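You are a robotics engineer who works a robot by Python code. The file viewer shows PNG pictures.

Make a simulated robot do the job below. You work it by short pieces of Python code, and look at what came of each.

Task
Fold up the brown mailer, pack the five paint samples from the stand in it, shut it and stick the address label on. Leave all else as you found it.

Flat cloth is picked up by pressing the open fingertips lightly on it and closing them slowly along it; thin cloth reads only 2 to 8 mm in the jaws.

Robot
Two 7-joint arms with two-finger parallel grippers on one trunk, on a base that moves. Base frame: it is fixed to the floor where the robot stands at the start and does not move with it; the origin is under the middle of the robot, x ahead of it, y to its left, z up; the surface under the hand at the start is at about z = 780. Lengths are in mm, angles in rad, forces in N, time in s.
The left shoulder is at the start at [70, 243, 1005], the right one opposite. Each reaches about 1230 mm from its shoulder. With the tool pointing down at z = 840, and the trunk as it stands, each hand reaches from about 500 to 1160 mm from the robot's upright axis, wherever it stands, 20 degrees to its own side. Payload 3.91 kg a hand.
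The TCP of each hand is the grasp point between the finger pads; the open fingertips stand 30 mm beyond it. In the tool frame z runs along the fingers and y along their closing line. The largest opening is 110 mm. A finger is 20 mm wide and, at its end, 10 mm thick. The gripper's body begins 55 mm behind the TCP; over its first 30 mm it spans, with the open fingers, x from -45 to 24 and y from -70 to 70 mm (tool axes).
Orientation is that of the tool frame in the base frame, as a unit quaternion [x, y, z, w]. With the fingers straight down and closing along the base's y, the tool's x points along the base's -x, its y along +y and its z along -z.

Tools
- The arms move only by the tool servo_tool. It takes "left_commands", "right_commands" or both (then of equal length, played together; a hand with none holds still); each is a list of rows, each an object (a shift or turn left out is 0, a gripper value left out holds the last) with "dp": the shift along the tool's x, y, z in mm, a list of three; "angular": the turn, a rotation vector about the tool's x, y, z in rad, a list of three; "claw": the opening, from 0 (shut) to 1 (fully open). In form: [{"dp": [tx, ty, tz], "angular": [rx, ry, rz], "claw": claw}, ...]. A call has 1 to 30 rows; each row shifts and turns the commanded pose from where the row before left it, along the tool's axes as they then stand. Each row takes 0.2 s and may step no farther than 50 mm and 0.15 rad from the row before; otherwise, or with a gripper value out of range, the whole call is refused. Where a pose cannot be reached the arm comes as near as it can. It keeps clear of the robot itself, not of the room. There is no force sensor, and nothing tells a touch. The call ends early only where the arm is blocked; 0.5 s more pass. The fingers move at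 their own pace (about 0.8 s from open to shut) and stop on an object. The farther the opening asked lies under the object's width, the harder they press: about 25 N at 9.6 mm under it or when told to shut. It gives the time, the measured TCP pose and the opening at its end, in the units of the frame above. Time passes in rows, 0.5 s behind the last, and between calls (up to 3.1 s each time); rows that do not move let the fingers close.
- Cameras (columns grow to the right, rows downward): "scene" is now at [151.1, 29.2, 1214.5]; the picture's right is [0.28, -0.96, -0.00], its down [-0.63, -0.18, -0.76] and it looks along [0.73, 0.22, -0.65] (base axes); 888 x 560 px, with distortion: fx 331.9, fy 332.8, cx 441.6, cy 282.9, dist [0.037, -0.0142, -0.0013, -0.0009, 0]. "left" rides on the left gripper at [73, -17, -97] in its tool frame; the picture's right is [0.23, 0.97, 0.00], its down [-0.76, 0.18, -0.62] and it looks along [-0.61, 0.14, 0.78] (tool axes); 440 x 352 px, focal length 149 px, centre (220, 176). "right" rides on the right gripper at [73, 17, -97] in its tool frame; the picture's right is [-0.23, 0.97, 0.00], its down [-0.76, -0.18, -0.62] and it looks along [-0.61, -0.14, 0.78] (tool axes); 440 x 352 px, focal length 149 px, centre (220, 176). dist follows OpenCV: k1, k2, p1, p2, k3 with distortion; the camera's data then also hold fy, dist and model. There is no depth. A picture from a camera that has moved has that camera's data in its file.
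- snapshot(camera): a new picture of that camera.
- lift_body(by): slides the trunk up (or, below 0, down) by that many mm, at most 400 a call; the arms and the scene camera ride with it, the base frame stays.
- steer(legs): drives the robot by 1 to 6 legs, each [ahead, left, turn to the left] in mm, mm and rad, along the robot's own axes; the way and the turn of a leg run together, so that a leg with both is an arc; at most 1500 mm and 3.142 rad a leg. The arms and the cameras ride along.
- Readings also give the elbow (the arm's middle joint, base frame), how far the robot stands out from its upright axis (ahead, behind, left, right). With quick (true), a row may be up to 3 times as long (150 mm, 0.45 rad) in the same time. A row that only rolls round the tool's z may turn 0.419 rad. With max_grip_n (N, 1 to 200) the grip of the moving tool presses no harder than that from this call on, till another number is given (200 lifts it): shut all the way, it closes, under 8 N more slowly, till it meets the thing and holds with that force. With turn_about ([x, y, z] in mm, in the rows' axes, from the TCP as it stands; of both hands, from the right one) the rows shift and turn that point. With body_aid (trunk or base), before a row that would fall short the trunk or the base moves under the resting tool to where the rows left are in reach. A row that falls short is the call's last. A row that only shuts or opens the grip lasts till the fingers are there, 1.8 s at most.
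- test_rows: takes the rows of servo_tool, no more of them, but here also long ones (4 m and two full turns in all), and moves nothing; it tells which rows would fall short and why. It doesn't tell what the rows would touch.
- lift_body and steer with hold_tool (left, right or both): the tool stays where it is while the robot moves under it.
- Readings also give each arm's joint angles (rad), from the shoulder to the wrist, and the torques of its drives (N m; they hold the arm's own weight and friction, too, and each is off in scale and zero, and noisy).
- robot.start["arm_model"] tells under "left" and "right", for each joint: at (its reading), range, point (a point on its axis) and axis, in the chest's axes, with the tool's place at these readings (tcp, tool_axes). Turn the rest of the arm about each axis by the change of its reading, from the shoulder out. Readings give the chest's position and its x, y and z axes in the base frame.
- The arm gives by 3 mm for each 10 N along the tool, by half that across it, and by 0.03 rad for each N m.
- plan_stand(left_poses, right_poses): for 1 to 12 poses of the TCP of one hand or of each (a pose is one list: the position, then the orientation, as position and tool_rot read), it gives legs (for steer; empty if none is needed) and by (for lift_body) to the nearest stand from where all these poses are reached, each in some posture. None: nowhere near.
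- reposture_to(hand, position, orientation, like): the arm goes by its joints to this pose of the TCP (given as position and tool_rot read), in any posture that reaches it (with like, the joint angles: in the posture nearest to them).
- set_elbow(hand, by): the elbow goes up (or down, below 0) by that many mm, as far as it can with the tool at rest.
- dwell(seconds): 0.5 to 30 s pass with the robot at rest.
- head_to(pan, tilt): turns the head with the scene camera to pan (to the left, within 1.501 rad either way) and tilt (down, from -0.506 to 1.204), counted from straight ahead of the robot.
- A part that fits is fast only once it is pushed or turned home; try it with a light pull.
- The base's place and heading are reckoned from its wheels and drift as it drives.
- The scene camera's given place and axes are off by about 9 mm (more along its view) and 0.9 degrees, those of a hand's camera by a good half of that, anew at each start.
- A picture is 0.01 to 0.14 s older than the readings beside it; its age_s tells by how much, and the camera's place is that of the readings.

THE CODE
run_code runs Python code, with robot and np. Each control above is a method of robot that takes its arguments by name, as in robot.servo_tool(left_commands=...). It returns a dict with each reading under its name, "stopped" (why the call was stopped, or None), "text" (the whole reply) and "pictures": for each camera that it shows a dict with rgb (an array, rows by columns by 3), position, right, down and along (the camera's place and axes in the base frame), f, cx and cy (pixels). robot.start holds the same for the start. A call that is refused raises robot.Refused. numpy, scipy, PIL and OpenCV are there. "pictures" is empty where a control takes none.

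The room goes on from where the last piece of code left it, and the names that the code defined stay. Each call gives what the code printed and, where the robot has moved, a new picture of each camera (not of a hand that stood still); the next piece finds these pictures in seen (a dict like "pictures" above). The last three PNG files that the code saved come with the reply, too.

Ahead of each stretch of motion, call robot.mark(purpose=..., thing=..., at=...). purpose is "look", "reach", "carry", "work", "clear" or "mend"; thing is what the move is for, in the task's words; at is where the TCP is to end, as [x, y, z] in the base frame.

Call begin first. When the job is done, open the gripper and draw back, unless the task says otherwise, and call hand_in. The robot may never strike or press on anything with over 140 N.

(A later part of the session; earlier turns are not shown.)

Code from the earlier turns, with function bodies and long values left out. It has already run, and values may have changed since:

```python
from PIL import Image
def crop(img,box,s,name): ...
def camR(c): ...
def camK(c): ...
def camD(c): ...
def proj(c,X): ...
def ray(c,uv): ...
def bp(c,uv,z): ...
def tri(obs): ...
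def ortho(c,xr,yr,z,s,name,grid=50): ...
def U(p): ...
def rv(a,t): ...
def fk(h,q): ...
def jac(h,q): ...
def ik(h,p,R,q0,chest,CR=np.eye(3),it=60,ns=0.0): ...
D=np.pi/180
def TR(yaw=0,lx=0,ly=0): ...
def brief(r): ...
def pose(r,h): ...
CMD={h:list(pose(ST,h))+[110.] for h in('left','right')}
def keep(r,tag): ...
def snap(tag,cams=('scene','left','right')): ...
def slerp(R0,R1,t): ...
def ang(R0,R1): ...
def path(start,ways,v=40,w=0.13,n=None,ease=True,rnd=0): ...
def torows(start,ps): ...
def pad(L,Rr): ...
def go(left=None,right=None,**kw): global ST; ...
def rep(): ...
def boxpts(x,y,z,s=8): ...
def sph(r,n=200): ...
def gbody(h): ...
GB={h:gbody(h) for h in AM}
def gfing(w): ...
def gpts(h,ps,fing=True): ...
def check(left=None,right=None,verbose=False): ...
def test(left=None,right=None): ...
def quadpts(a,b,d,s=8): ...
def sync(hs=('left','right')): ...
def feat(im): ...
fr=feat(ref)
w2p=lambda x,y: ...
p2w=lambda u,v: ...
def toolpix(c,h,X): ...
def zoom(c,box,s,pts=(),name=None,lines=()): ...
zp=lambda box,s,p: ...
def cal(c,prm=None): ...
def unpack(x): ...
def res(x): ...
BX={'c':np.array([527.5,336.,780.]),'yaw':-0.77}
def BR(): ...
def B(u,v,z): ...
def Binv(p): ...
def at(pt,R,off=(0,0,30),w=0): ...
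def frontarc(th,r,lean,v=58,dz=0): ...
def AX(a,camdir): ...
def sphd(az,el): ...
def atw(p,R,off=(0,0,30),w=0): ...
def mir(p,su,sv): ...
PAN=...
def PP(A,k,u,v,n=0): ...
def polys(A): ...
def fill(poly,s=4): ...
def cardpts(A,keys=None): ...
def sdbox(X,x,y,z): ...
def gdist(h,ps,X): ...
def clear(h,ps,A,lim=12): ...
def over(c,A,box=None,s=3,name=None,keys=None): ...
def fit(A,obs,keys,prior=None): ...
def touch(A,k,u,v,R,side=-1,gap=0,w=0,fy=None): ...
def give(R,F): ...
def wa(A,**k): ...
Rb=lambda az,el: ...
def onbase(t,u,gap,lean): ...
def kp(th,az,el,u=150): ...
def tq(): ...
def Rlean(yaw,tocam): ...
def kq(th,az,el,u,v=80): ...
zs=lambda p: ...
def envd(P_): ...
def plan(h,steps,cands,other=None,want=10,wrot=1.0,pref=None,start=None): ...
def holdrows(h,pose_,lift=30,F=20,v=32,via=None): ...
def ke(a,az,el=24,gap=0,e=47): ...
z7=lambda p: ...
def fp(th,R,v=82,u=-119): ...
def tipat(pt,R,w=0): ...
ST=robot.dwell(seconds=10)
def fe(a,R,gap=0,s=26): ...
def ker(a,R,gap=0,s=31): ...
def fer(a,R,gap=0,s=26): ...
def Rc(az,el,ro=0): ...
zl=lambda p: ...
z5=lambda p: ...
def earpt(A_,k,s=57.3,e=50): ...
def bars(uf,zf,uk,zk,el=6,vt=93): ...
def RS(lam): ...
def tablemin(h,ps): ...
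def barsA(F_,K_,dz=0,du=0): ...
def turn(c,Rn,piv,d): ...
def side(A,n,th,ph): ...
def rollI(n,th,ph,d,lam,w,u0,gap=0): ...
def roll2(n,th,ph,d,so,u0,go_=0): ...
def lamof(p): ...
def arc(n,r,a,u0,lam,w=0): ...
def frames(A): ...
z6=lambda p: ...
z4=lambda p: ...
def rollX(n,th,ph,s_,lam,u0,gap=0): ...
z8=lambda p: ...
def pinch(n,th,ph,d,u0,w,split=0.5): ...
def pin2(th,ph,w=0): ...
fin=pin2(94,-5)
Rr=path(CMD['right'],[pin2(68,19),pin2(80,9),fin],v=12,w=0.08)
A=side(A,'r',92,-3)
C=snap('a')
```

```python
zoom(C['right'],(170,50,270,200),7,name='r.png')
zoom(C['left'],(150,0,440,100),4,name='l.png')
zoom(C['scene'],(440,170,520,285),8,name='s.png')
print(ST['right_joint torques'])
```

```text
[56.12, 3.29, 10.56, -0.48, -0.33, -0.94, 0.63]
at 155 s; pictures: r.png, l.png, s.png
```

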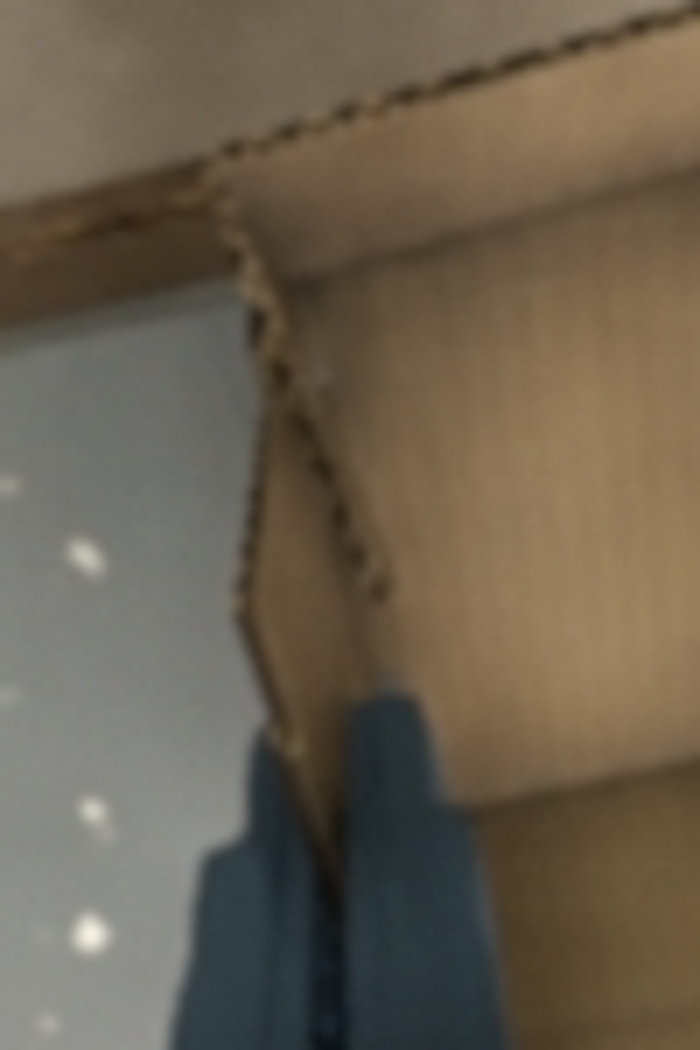

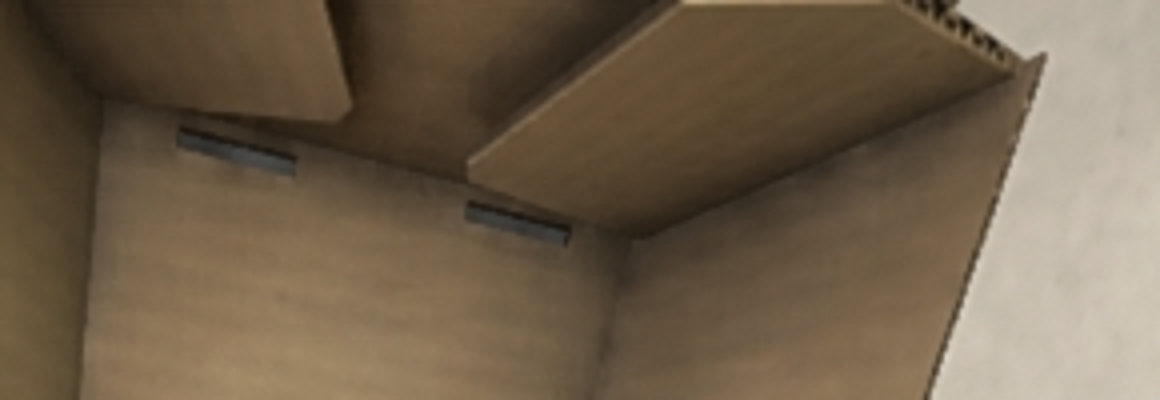

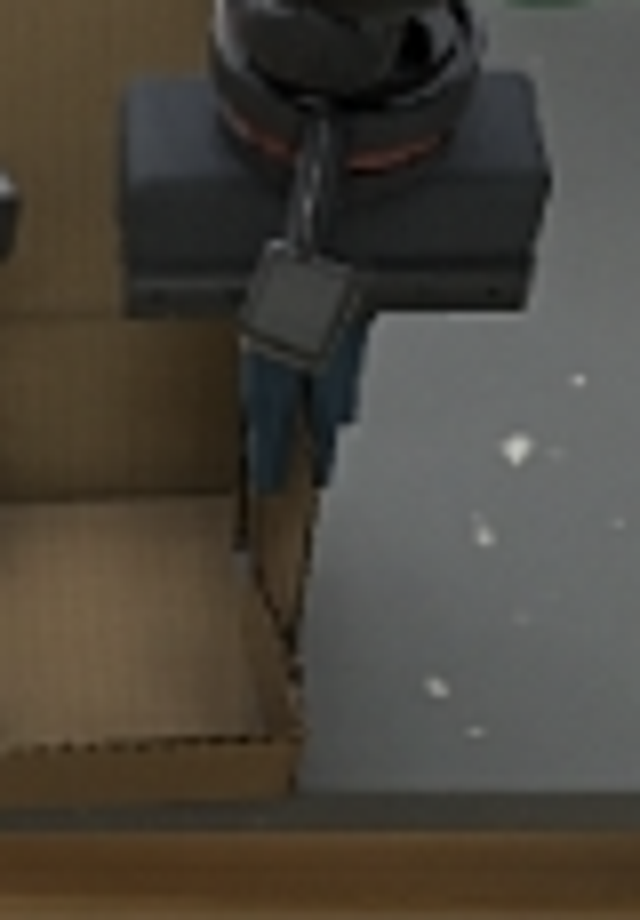

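```python
A['F']=69.5
pre=barsA(A['F'],A['K'],dz=14);print(pre[0],pre[2],earpt(A,'Fel'),earpt(A,'Kel'))
c=CMD['left'];m=pose(ST,'left');print(c[0],m[0])
w1=[m[0]+[0,8,34],c[1],c[2]-4]
w2=[m[0]+[-2,48,78],slerp(c[1],pre[1],0.3),62]
w3=[pre[0]+[0,-12,14],slerp(c[1],pre[1],0.75),pre[2]]
L=path(c,[w1,w2,w3,pre],v=22,w=0.1,rnd=14)
check(L,None)
for p in L: print(np.round(Binv(p[0]),0),round(p[2]),clear('left',p,A,16))
test(L,None)
```

```text
[420.35 476.82 877.36] 63.35463577619453 [-40.86 114.89  71.94] [ 41.49 106.74  72.83]
[430.62 371.05 806.88] [431.2 372.7 814. ]
14 rows {'left ikerr': (-0.0, 13), 'left margin': (0.43, 2), 'left zmin': (770.33, 13), 'left body zmin': (837.36, 13), 'left sheet': (329.01, 0), 'left stand': (173.54, 4), 'left disp': (457.83, 0), 'left wall': (418.19, 5), 'hands': (9.5, 1)}
{'left': array([ 0.26,  0.38, -0.25,  1.62,  1.84, -1.31,  1.8 ]), 'right': array([ 1.41,  0.62, -1.76,  1.82, -1.77,  1.32, -1.95])}
[ 7. 13. 34.] 75 {'f:base': 1.8, 'f:K': 12.6, 'B:K': 15.5}
[ 7. 16. 50.] 74 {}
[ 7. 23. 69.] 72 {}
[ 7. 35. 84.] 68 {}
[ 7. 48. 98.] 65 {}
[  7.  61. 110.] 62 {}
[  5.  71. 112.] 62 {}
[  4.  80. 112.] 63 {}
[  2.  90. 111.] 63 {}
[  1. 100. 111.] 63 {}
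[ -0. 107. 109.] 63 {}
[  0. 112. 103.] 63 {}
[  0. 115.  99.] 63 {'f:Fel': 14.9, 'f:Kel': 15.0}
[  0. 117.  97.] 63 {'f:Fel': 13.2, 'f:Kel': 13.4}
every row is in reach
at 155 s; pictures: scene
```

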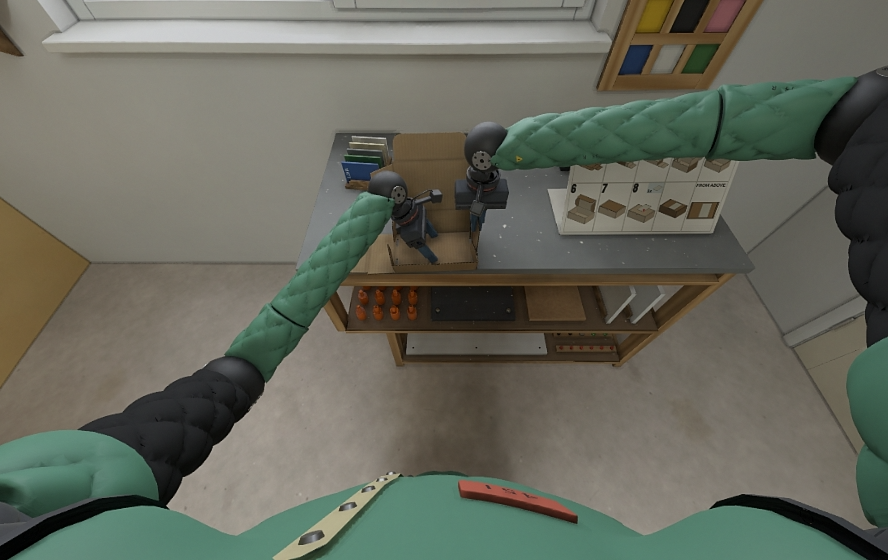

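```python
w1=[m[0]+[-1,12,26],slerp(c[1],pre[1],0.1),c[2]-4]
w2=[m[0]+[-3,50,74],slerp(c[1],pre[1],0.35),64]
L=path(c,[w1,w2,w3,pre],v=22,w=0.1,rnd=10)
check(L,None)
for p in L: print(np.round(Binv(p[0]),0),round(p[2]),clear('left',p,A,16))
print(tablemin('left',L+path(pre,[barsA(90,90,-4)],n=4)))
```

```text
13 rows {'left ikerr': (-0.0, 12), 'left margin': (0.45, 0), 'left zmin': (769.31, 12), 'left body zmin': (837.36, 12), 'left sheet': (332.67, 0), 'left stand': (172.98, 4), 'left disp': (460.99, 0), 'left wall': (420.8, 4), 'hands': (16.87, 0)}
{'left': array([ 0.26,  0.38, -0.24,  1.62,  1.84, -1.32,  1.81]), 'right': array([ 1.41,  0.62, -1.76,  1.82, -1.76,  1.32, -1.95])}
[ 7. 14. 34.] 75 {'f:base': 1.4, 'f:K': 12.8, 'B:K': 15.2}
[ 7. 20. 48.] 73 {}
[ 7. 30. 67.] 71 {'B:Kel': 14.7}
[ 6. 43. 84.] 68 {}
[  6.  57. 100.] 65 {}
[  5.  68. 108.] 64 {}
[  4.  79. 109.] 64 {}
[  2.  89. 110.] 64 {}
[  1.  99. 111.] 63 {}
[ -0. 107. 109.] 63 {}
[  0. 112. 103.] 63 {}
[  0. 115.  99.] 63 {'f:Fel': 14.9, 'f:Kel': 15.0}
[  0. 117.  97.] 63 {'f:Fel': 13.2, 'f:Kel': 13.4}
2.6
at 155 s; pictures: none, as the robot has not moved
```

```python
G=GB['left']
for z0 in range(-300,-50,20):
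    s=G[(G[:,2]>=z0)&(G[:,2]<z0+20)]
    if len(s): print(z0,np.round([s[:,0].min(),s[:,0].max(),s[:,1].min(),s[:,1].max()]))
p=barsA(90,90,-4);X=gpts('left',p);i=X[:,2].argmin();print(p[0],X[i],Binv(X[i]),p[1].T@(X[i]-p[0]))
q,e,m_,pts=ik('left',p[0],p[1],np.array([0.26,0.38,-0.24,1.62,1.84,-1.32,1.81]),np.array(ST['chest position']),np.array(ST['chest axes']).T,it=40);print(np.round(pts),q)
```

```text
-260 [-31.  28. -32.  30.]
-240 [-50.  50. -51.  49.]
-220 [-58.  58. -58.  59.]
-200 [-60.  60. -60.  60.]
-180 [-58.  58. -58.  58.]
-160 [-51.  52. -49.  51.]
-140 [-44.  98. -44.  44.]
-120 [-45.  98. -70.  70.]
-100 [-45.  98. -70.  70.]
-80 [-45.  24. -70.  70.]
-60 [-45.  24. -70.  70.]
[419.68 476.8  845.38] [415.35 663.42 805.34] [  2.16 303.57  25.14] [ -59.33   -2.64 -181.45]
[[-238.  492. 1305.]
 [-238.  579. 1305.]
 [-200.  637. 1158.]
 [ -76.  765.  822.]
 [  86.  742.  813.]
 [ 413.  666.  865.]
 [ 415.  611.  859.]] [ 0.25  0.37 -0.25  1.57  1.84 -1.32  1.76]
at 155 s; pictures: none, as the robot has not moved
```

```python
robot.mark(purpose='reach',thing='left ears of the mailer',at=[float(x) for x in pre[0]])
go(L,None)
C=snap('a')
over(C['scene'],A,(330,150,560,310),4,'s.png')
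over(C['left'],A,None,2,'l.png')
over(C['right'],A,None,2,'r.png')
```

```text
left p [421.1 479.1 877.5] err [0.75 2.28 0.14] rot err [ 0.4  0.1 -0.1] w 63.6 q [ 0.23  0.27 -0.11  1.64  1.71 -1.44  1.85]
right p [411.5 255.5 914. ] err [-0.93  0.7   5.37] rot err [-0.3 -0.5 -0.1] w 2.4 q [ 1.5   0.62 -1.86  1.85 -1.73  1.25 -1.92]
at 158 s; pictures: scene, left, s.png, l.png, r.png
```

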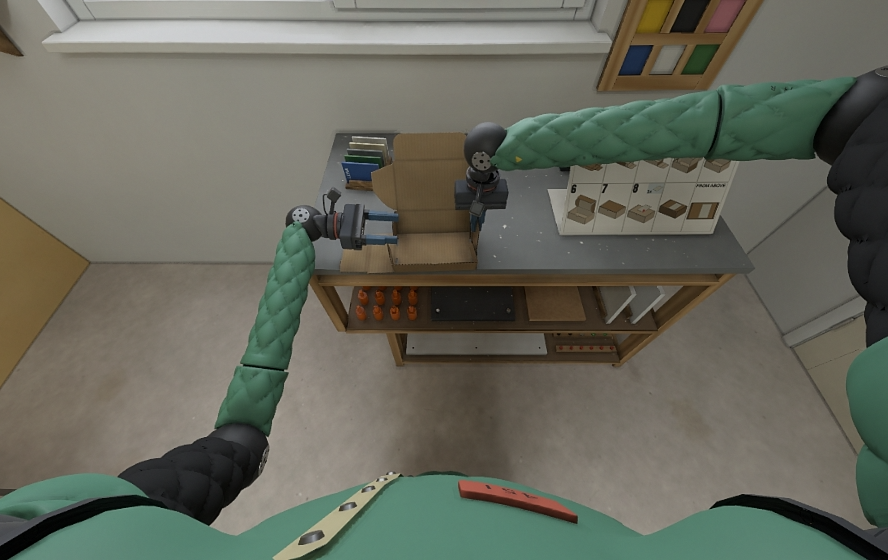

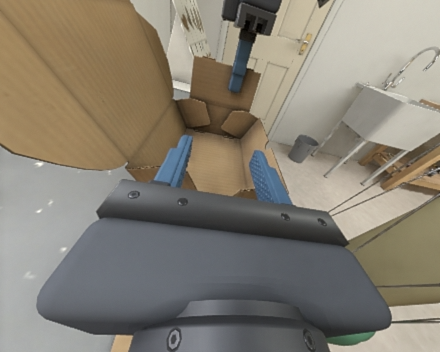

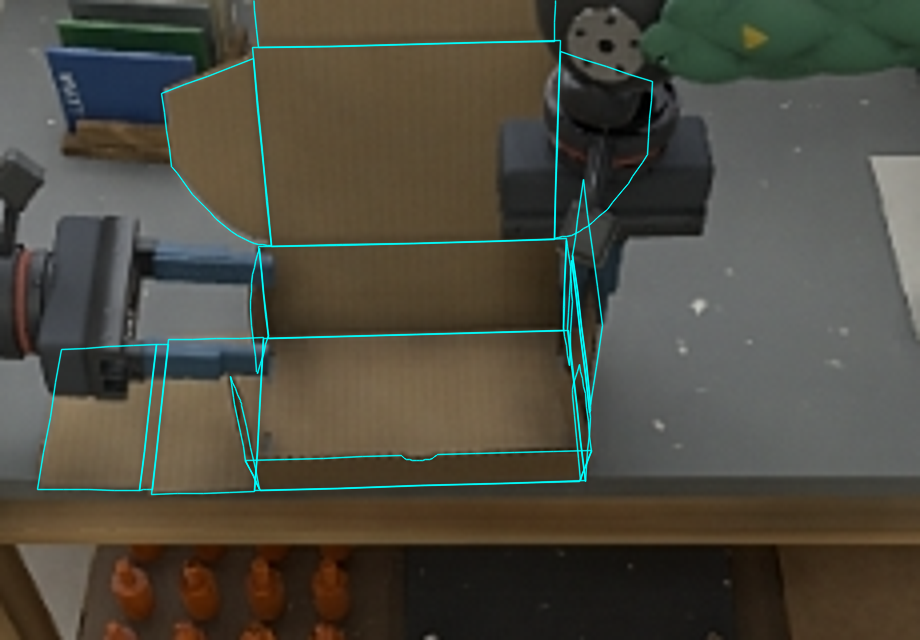

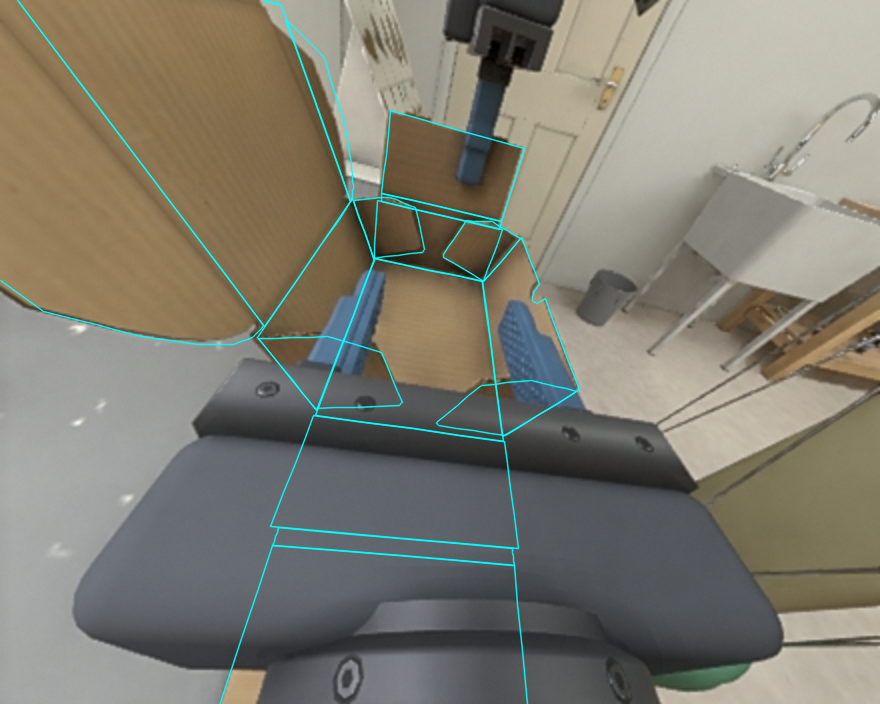

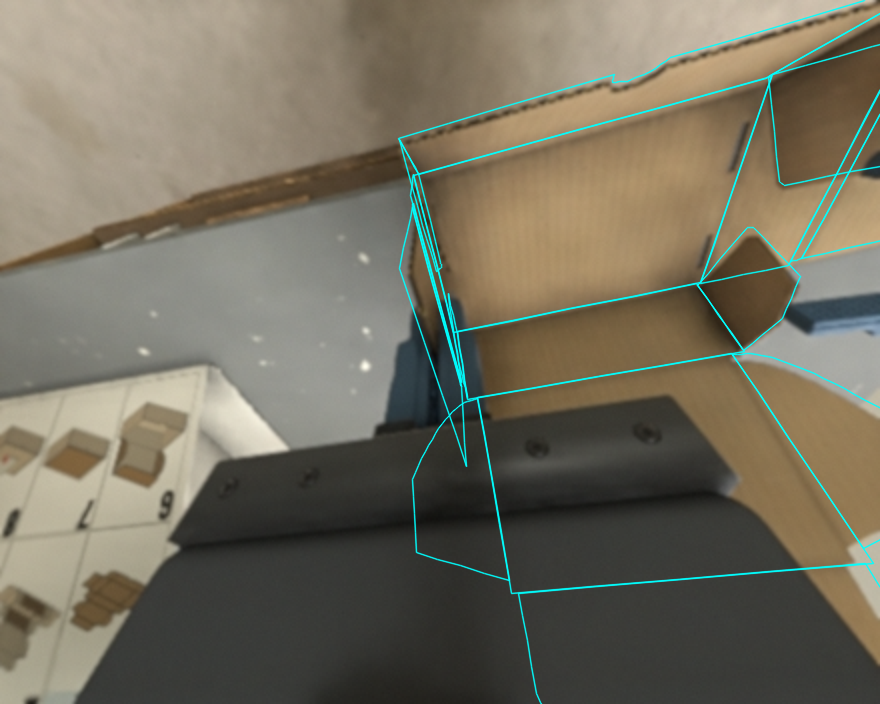

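```python
a=np.array(over(C['left'],A,(110,150,310,220),5,keys=['Fel','Kel','F','K']));b=np.array(zoom(C['left'],(110,150,310,220),5));Image.fromarray(np.vstack([a,b])).save('l.png')
a=np.array(over(C['right'],A,(330,0,440,190),5,keys=['Fel','Kel']));b=np.array(zoom(C['right'],(330,0,440,190),5));Image.fromarray(np.hstack([a,b])).save('r.png')
a=np.array(over(C['scene'],A,(370,200,420,280),10,keys=['Fel','Kel']));b=np.array(zoom(C['scene'],(370,200,420,280),10));Image.fromarray(np.hstack([a,b])).save('s.png')
```

```text
at 158 s; pictures: l.png, r.png, s.png
```

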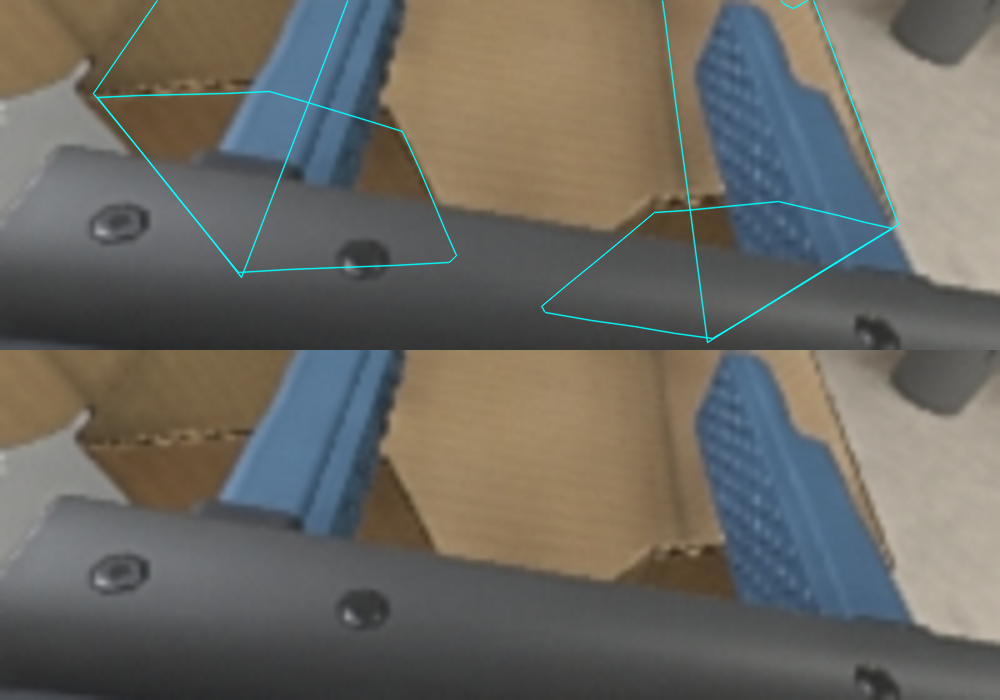

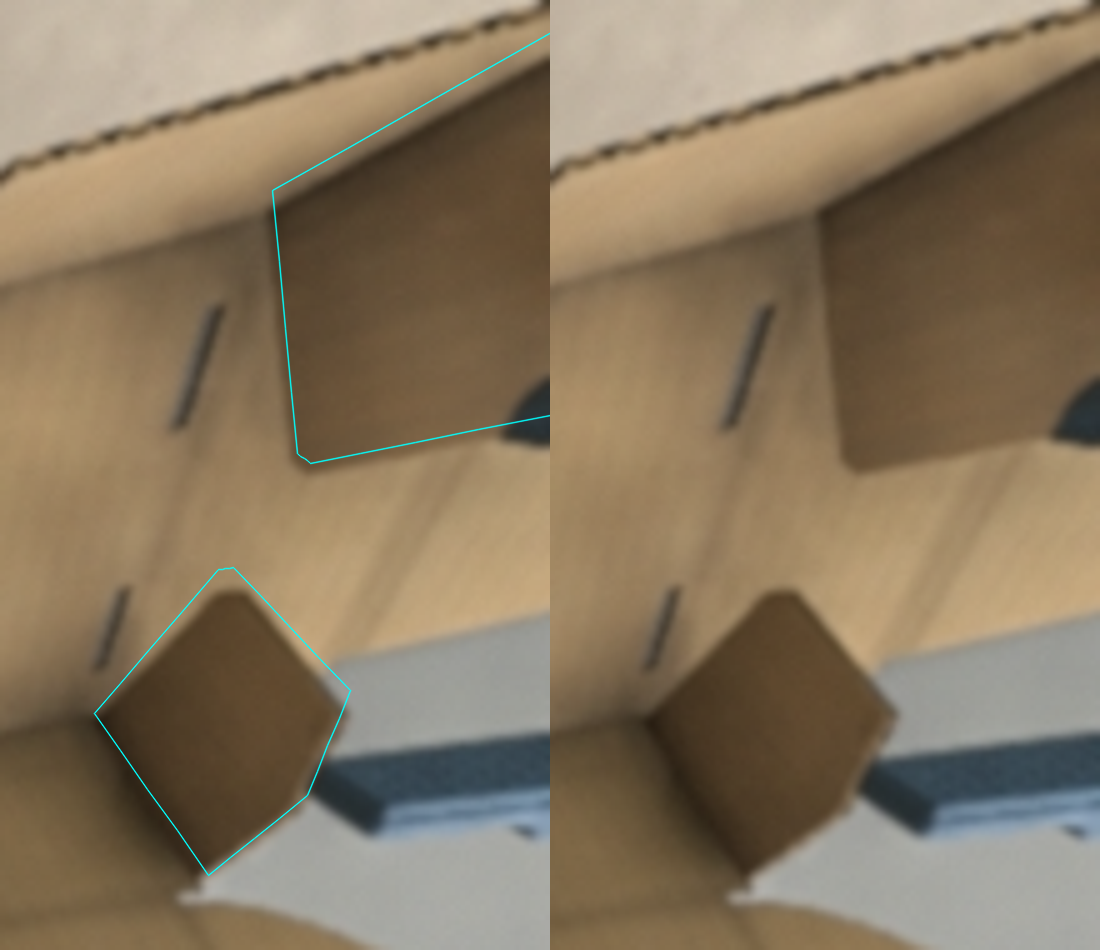

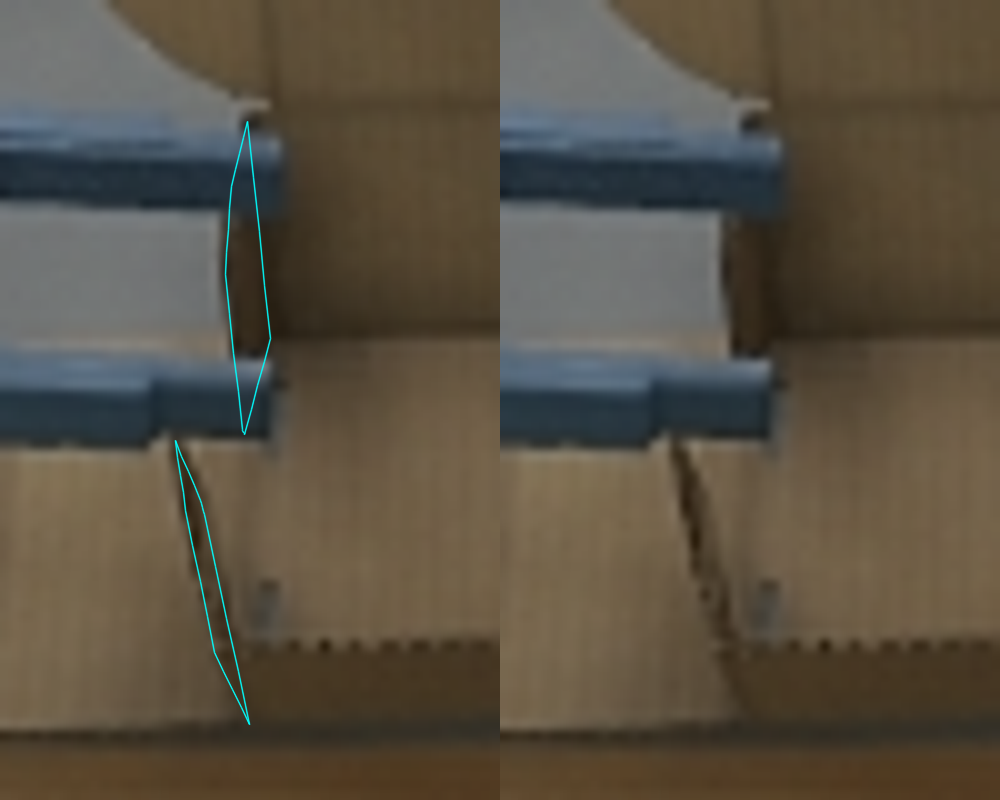

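```python
bl=(110,150,310,220);br=(330,0,440,190);bs=(370,200,420,280)
obs=[(C['right'],k,u,v,zp(br,5,p)) for k,u,v,p in [('Fel',-69,105,(272,212)),('Fel',-69,164,(296,462)),('Fel',-72,167,(308,472)),('Kel',69,105,(100,720)),('Kel',69,164,(218,594)),('Kel',72,167,(242,592)),('Kel',117,167,(348,714)),('Kel',131,143,(302,808)),('Kel',133.5,105,(200,876))]]
obs+=[(C['left'],k,u,v,zp(bl,5,p)) for k,u,v,p in [('Kel',133.5,105,(85,93)),('Kel',117,167,(388,108)),('Fel',-117,167,(652,200))]]*2
obs+=[(C['scene'],'base',-66.7,108.5,zp(bs,10,(247,722))),(C['scene'],'base',66.7,108.5,zp(bs,10,(270,335))),(C['scene'],'F',-135.3,105,zp(bs,10,(232,648)))]*2
c0=BX['c'].copy();A0=dict(A)
fit(A,obs,['x','y','F','K','Fel','Kel']);print(c0)
```

```text
{'x': 426.2, 'y': 359.0, 'F': 68.1, 'K': 66.4, 'Fel': 79.3, 'Kel': 87.6} res [-1.7 -2.2 -0.9 -0.1 -0.6 -0.2 -2.1 -0.3 -0.2 -2.6 -2.1 -2.5 -0.9 -1.2 -1.   0.3 -0.6  1.4 -0.7  0.  -0.7  2.7  0.3  0.6 -0.7  0.  -0.7  2.7  0.3
  0.6 -0.6 -0.1 -0.8  0.6 -1.4  0.3 -0.6 -0.1 -0.8  0.6 -1.4  0.3]
[424.52 359.98 780.2 ]
at 158 s; pictures: none, as the robot has not moved
```

```python
A0=dict(A)
def barsP(A0,t,Fe=90.5,Ke=90.5,dv=-16,press=0,vt=90,n='l',e=50,s=57.3,el=6):
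    "left bars following the ears' chamfers from the state A0 (t=0) to upright (t=1)"
    A_=dict(A0);A_['F']=A0['F']+t*(Fe-A0['F']);A_['K']=A0['K']+t*(Ke-A0['K']);P_=[]
    for k in('Fel','Kel'):
        v0=e*np.cos(A0[k]*D);A_[k]=np.arccos((v0+dv*t)/e)/D;P_.append(earpt(A_,k,s,e))
    f,k=P_;vm=(f[1]+k[1])/2;dzs=(110-vm)*np.tan(el*D)
    p=bars(f[0],f[2]+dzs-press,k[0],k[2]+dzs-press,el=el,vt=vt+dv*t);return p,A_
L=[];p0,_=barsP(A0,0,press=-1);p0[2]=CMD['left'][2];L=path(CMD['left'],[p0],n=3)
N=10
for i in range(1,N+1):
    pe,Ae=barsP(A0,i/N,press=1+3.2*i/N);w=pe[2]+3*i/N
    pm,_=barsP(A0,(i-.5)/N,press=1+3.2*(i-.5)/N)
    L+=[[pm[0],pm[1],w],[pe[0],pe[1],w]]
    print(i,np.round(Binv(pe[0]),1),round(w,1),{k:round(float(Ae[k])) for k in('F','K','Fel','Kel')},clear('left',[pe[0],pe[1],w],Ae,12))
print(barsP(A0,0)[0][2])
c0n=BX['c'].copy();BX['c']=c0.copy();rf=pin2(87.5,1.5);BX['c']=c0n
Rr=path(CMD['right'],[rf],n=4);Rr=[CMD['right']]*3+Rr
check(L,Rr);print(clear('right',rf,side(Ae,'r',88,1),30),tablemin('left',L))
```

```text
1 [  0.5 117.3  81.7] 61.5 {'F': 70, 'K': 69, 'Fel': 81, 'Kel': 89} {'f:Fel': -0.7, 'f:Kel': -1.3}
2 [  0.5 115.7  80.3] 55.9 {'F': 73, 'K': 71, 'Fel': 83, 'Kel': 91} {'f:Fel': -0.8, 'f:Kel': -1.6}
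3 [  0.5 114.1  78.7] 50.5 {'F': 75, 'K': 74, 'Fel': 85, 'Kel': 93} {'f:Fel': -1.0, 'f:Kel': -1.8}
4 [  0.6 112.5  77.1] 45.2 {'F': 77, 'K': 76, 'Fel': 87, 'Kel': 95} {'f:Fel': -1.2, 'f:Kel': -2.0}
5 [  0.6 110.9  75.2] 40.2 {'F': 79, 'K': 78, 'Fel': 89, 'Kel': 97} {'f:Fel': -1.4, 'f:Kel': -2.3}
6 [  0.6 109.4  73.3] 35.5 {'F': 82, 'K': 81, 'Fel': 90, 'Kel': 99} {'f:Fel': -1.7, 'f:Kel': -2.5}
7 [  0.6 107.8  71.3] 30.9 {'F': 84, 'K': 83, 'Fel': 92, 'Kel': 101} {'f:Fel': -1.9, 'f:Kel': -2.7}
8 [  0.7 106.2  69.2] 26.6 {'F': 86, 'K': 86, 'Fel': 94, 'Kel': 102} {'f:Fel': -2.1, 'f:Kel': -3.0}
9 [  0.7 104.6  67. ] 22.6 {'F': 88, 'K': 88, 'Fel': 96, 'Kel': 104} {'f:Fel': -2.4, 'f:Kel': -3.2}
10 [  0.8 103.   64.7] 18.8 {'F': 90, 'K': 90, 'Fel': 98, 'Kel': 106} {'f:Fel': -2.7, 'f:Kel': -3.4}
67.31119597711967
23 rows {'left ikerr': (-0.0, 22), 'left margin': (0.59, 0), 'left zmin': (752.22, 0), 'left body zmin': (804.86, 22), 'left sheet': (429.09, 22), 'left stand': (176.89, 22), 'left disp': (558.73, 22), 'left wall': (451.84, 0), 'right ikerr': (-0.0, 22), 'right margin': (0.68, 22), 'right zmin': (878.46, 2), 'right body zmin': (962.4, 2), 'right sheet': (203.25, 22), 'right stand': (296.89, 0), 'right disp': (360.95, 6), 'right wall': (432.42, 6), 'hands': (148.35, 0)}
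{'left': array([ 0.27,  0.39, -0.31,  1.56,  1.87, -1.27,  1.75]), 'right': array([ 1.39,  0.64, -1.74,  1.82, -1.78,  1.33, -1.96])}
{'f:sr': 22.5, 'f:ir': -0.5} 24.9
at 158 s; pictures: none, as the robot has not moved
```

```python
for i in range(3): L[i][2]=67.3
robot.mark(purpose='work',thing='front and back walls of the mailer',at=[float(x) for x in L[-1][0]])
go(L,Rr)
A=side(Ae,'r',88,1);A['Fer']=90;A['Ker']=90
C=snap('a')
over(C['scene'],A,(330,150,560,310),4,'s.png')
over(C['left'],A,None,2,'l.png')
over(C['right'],A,None,2,'r.png')
```

```text
left p [424.4 463.2 851.3] err [1.24 1.28 6.4 ] rot err [-0.2 -0.4  0.1] w 17.1 q [ 0.23  0.24 -0.13  1.59  1.71 -1.43  1.79]
right p [412.6 247.5 914.5] err [-0.13  0.58  5.77] rot err [-0.3 -0.5 -0.1] w 2.4 q [ 1.5   0.63 -1.86  1.85 -1.73  1.25 -1.93]
at 163 s; pictures: scene, right, left, s.png, l.png, r.png
```

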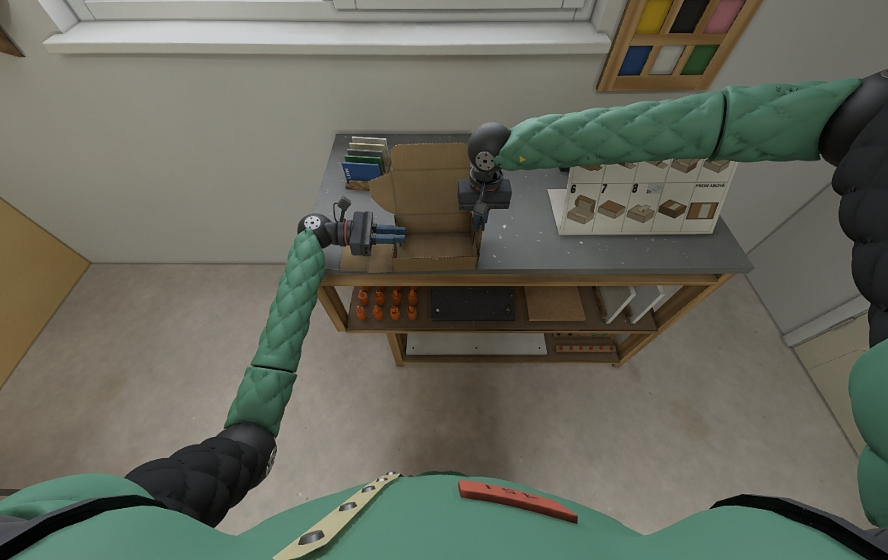

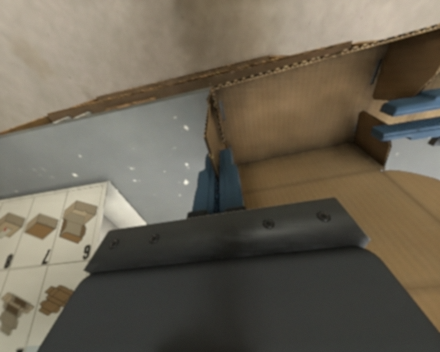

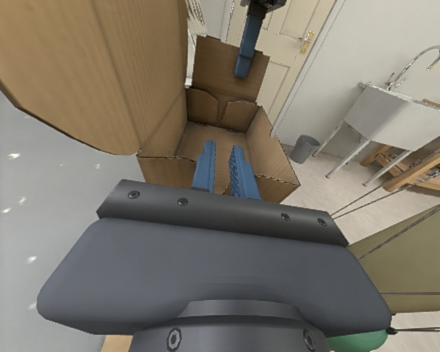

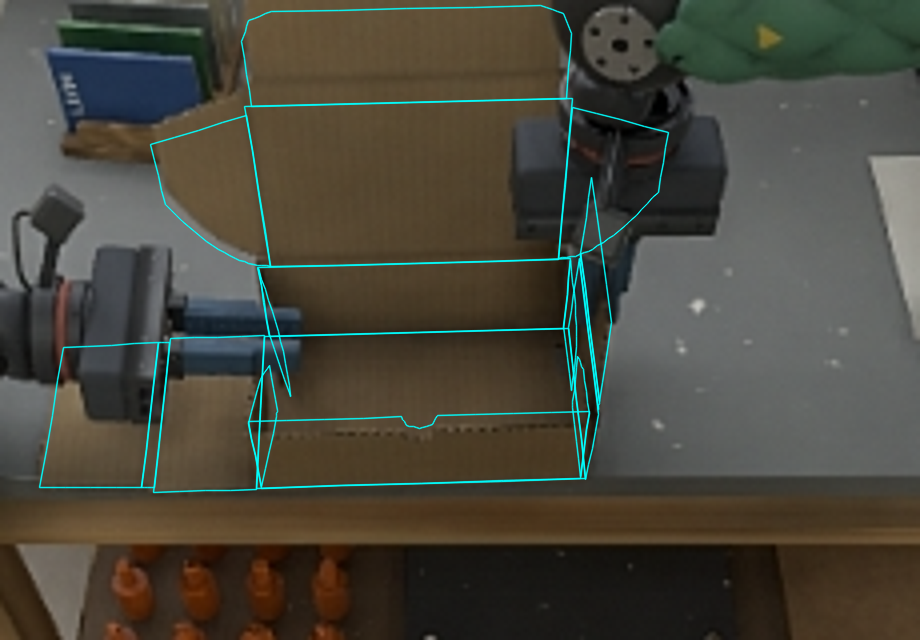

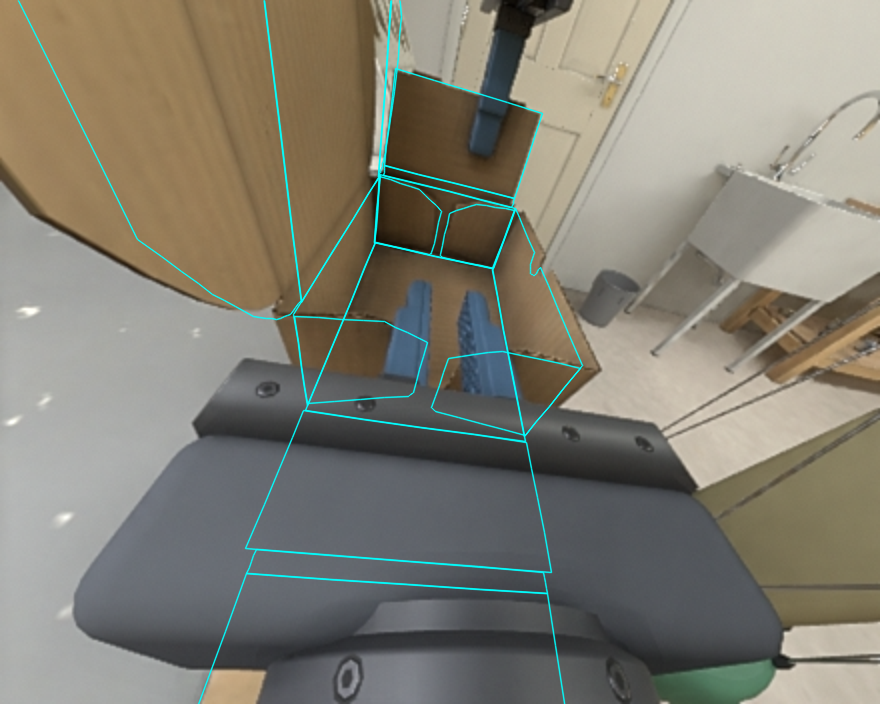

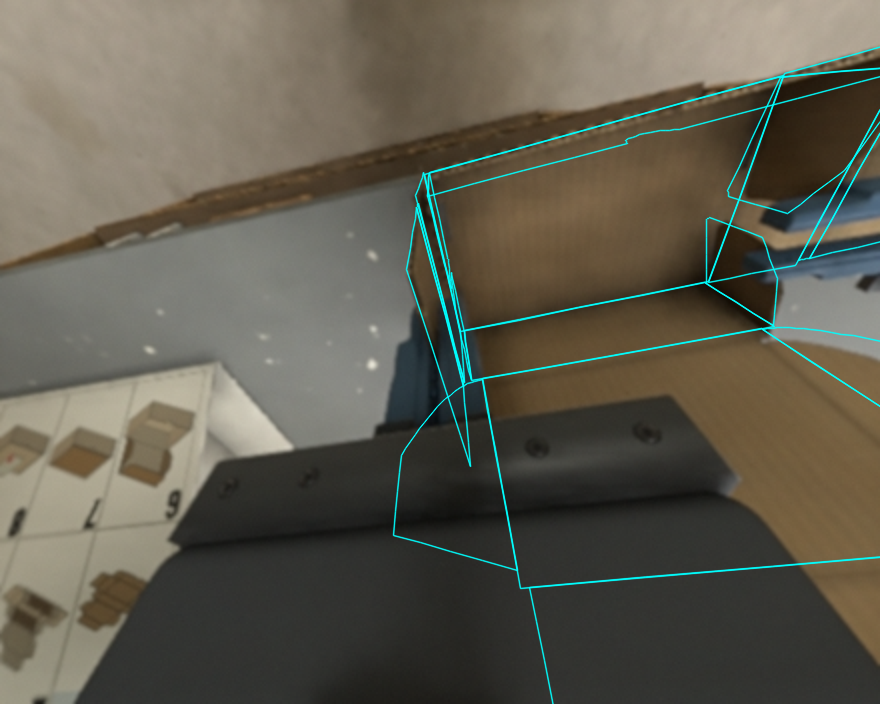

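```python
zoom(C['right'],(180,60,260,200),8,name='r.png')
zoom(C['left'],(125,75,315,215),6,name='l.png')
zoom(C['right'],(340,20,440,185),7,name='r2.png')
```

```text
at 163 s; pictures: r.png, l.png, r2.png
```

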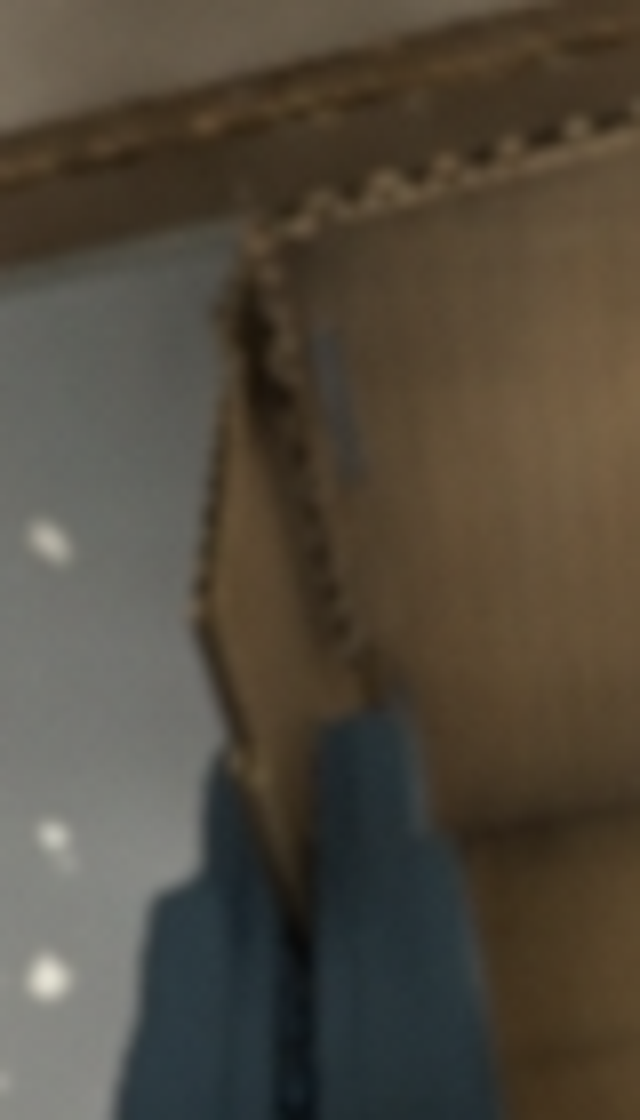

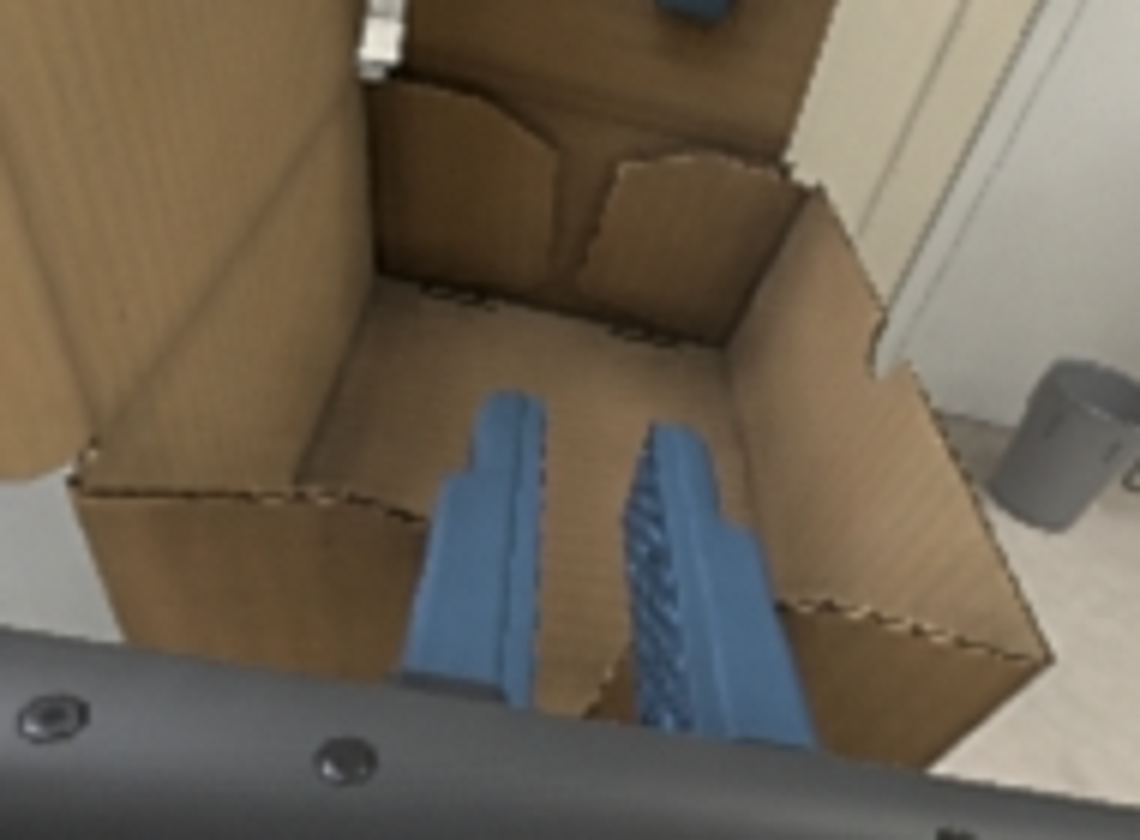

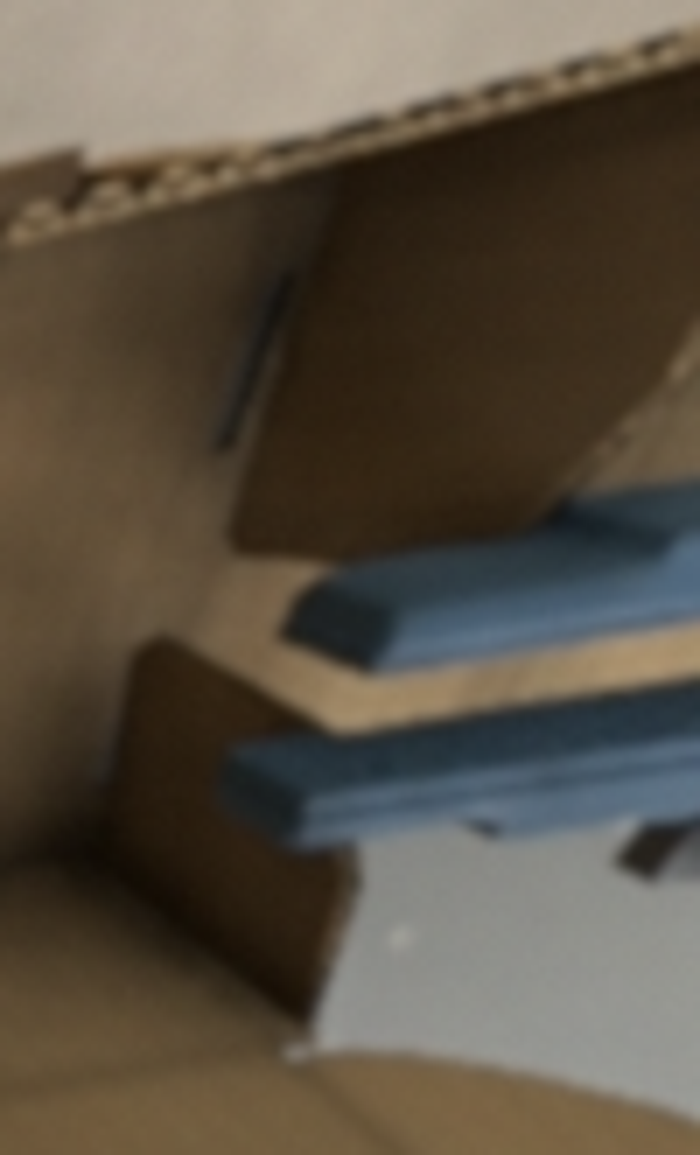

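```python
bl=(125,75,315,215);br=(340,20,440,185)
obs=[(C['left'],k,u,v,zp(bl,6,p)) for k,u,v,p in [('Kel',133.5,105,(75,487)),('Kel',131,143,(345,500)),('F',-135.3,105,(1052,658)),('Fel',-131,143,(820,605)),('F',-135.3,-105,(818,187)),('Fer',-131,-143,(690,157)),('Fer',-117,-167,(620,167)),('Fer',-72,-167,(578,280)),('Ker',131,-143,(485,97)),('Ker',117,-167,(558,148)),('Ker',72,-167,(550,275)),('base',66.7,-105,(378,272)),('base',-66.7,-105,(725,345))]]
obs+=[(C['right'],k,u,v,zp(br,7,p)) for k,u,v,p in [('Fel',-69,164,(230,535)),('Kel',69,164,(137,650)),('Kel',72,167,(165,635)),('Kel',133.5,105,(310,1035)),('Kel',131,143,(358,880))]]
fit(A,obs,['x','y','F','K','Fel','Kel','Fer','Ker'])
m=pose(ST,'left');print(m[2],Binv(m[0]))
fr=frames(A)
for k,sg in(('Fel',1),('Kel',-1)):
    for zz in(30,20,10,3,0):
        for sg_ in (1,-1):
            X=m[0]+m[1]@np.array([-10,sg_*(m[2]/2+10),zz]);l=fr[k][0].T@(X-fr[k][1])
            if abs(l[1])<170: print(k,zz,'s,e,n',np.round([abs(l[0])-66.7,l[1]-105,l[2]],1))
over(C['left'],A,bl,6,'l.png',keys=['F','K','Fel','Kel','Fer','Ker','or','ir'])
```

```text
{'x': 427.4, 'y': 359.0, 'F': 82.3, 'K': 84.0, 'Fel': 92.5, 'Kel': 101.2, 'Fer': 86.7, 'Ker': 82.4} res [-1.2  0.2  0.6 -0.2 -1.6 -0.   0.1  0.2  0.3 -0.7  3.2 -1.1  0.7 -0.5 -0.3  1.1 -0.1 -0.5 -0.4 -0.1 -1.1  0.6 -1.2  1.7 -0.1  2.5 -0.2 -0.4  0.3
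 -2.  -1.8 -1.  -0.8 -0.4  0.2  0. ]
Traceback (most recent call last):
  File "code82", line 5, in <module>
    m=pose(ST,'left');print(m[2],Binv(m[0]))
                            ~^^^
IndexError: tuple index out of range
at 163 s; pictures: none, as the robot has not moved
```

```python
def meas(h): 
    m=pose(ST,h);return [m[0],m[1],ST[h+'_width']]
m=meas('left');print(m[2],Binv(m[0]))
def earcontact():
    m=meas('left');fr=frames(A)
    for k in('Fel','Kel'):
        for sg_ in (1,-1):
            a=[fr[k][0].T@(m[0]+m[1]@np.array([-10,sg_*(m[2]/2+10),zz])-fr[k][1]) for zz in(30,0)]
            t=a[0][2]/(a[0][2]-a[1][2]);l=a[0]+t*(a[1]-a[0])
            if l[1]-105<70: print(k,'from tip',round(30*t,1),'s,e',np.round([abs(l[0])-66.7,l[1]-105],1),'chamfer s',round(64.3-(l[1]-105-38)*14/24,1))
earcontact()
over(C['left'],A,bl,6,'l.png',keys=['F','K','Fel','Kel','Fer','Ker','or','ir'])
```

```text
17.1 [  0.91 104.21  71.1 ]
Fel from tip 27.4 s,e [52.5 56.7] chamfer s 53.4
Kel from tip 19.2 s,e [53.8 54.1] chamfer s 54.9
at 163 s; pictures: l.png
```

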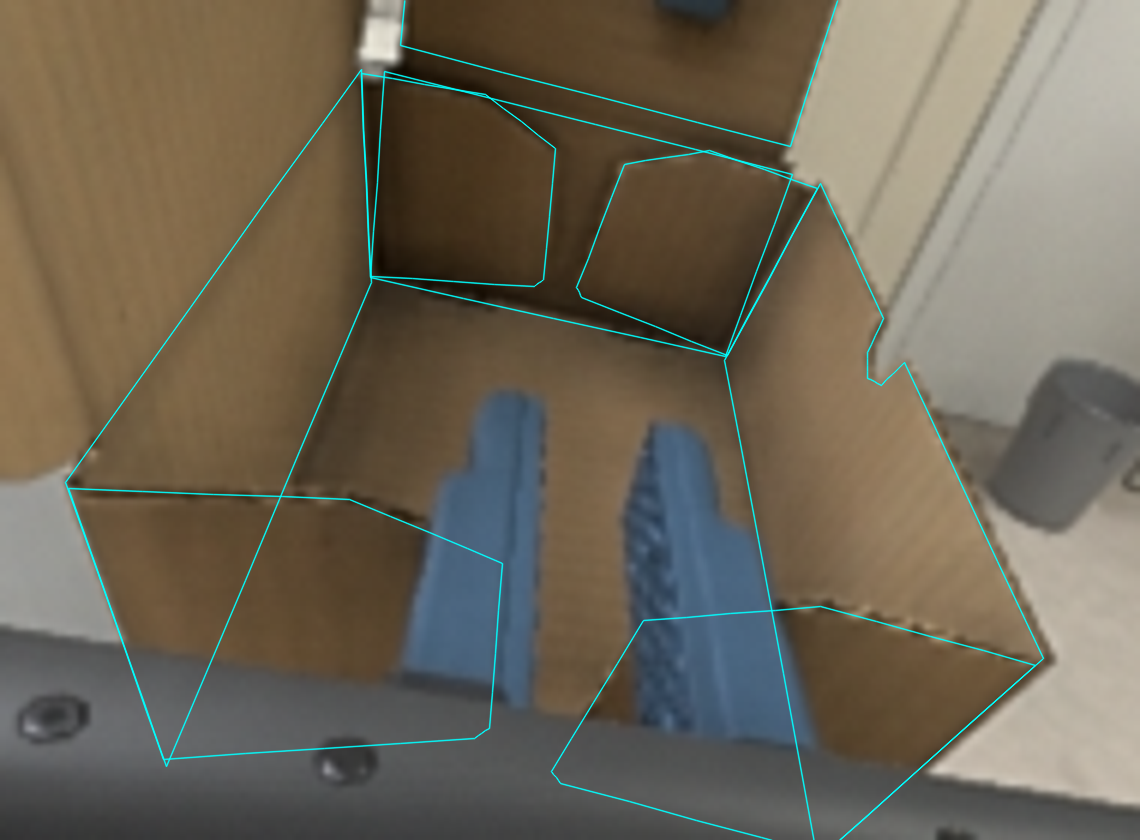

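```python
c=CMD['left'];bd=lambda u,v,z:BR()@np.array([u,v,z],float)
L=[[c[0]+bd(.3,-1.2,-.5),c[1],13.2],[c[0]+bd(.5,-2.5,-1.5),c[1],13.2],[c[0]+bd(.7,-3.7,-2.2),c[1],7.5],[c[0]+bd(.8,-5,-3),c[1],7.5]]
robot.mark(purpose='work',thing='front and back walls of the mailer',at=[float(x) for x in L[-1][0]])
go(L,None)
C=snap('a');A['F']=88;A['K']=89;A['Fel']=97;A['Kel']=106
over(C['left'],A,bl,6,'l.png',keys=['F','K','Fel','Kel','Fer','Ker','or','ir']);zoom(C['left'],bl,6,name='l2.png');zoom(C['right'],br,7,name='r2.png')
```

```text
left p [424.1 456.7 843.4] err [-0.04 -0.26  1.5 ] rot err [-0.1  0.   0.2] w 5.4 q [ 0.23  0.24 -0.13  1.58  1.7  -1.42  1.79]
right p [412.7 247.5 914.5] err [-0.03  0.58  5.77] rot err [-0.3 -0.5 -0.1] w 2.4 q [ 1.5   0.63 -1.86  1.85 -1.73  1.25 -1.93]
at 164 s; pictures: scene, left, l.png, l2.png, r2.png
```

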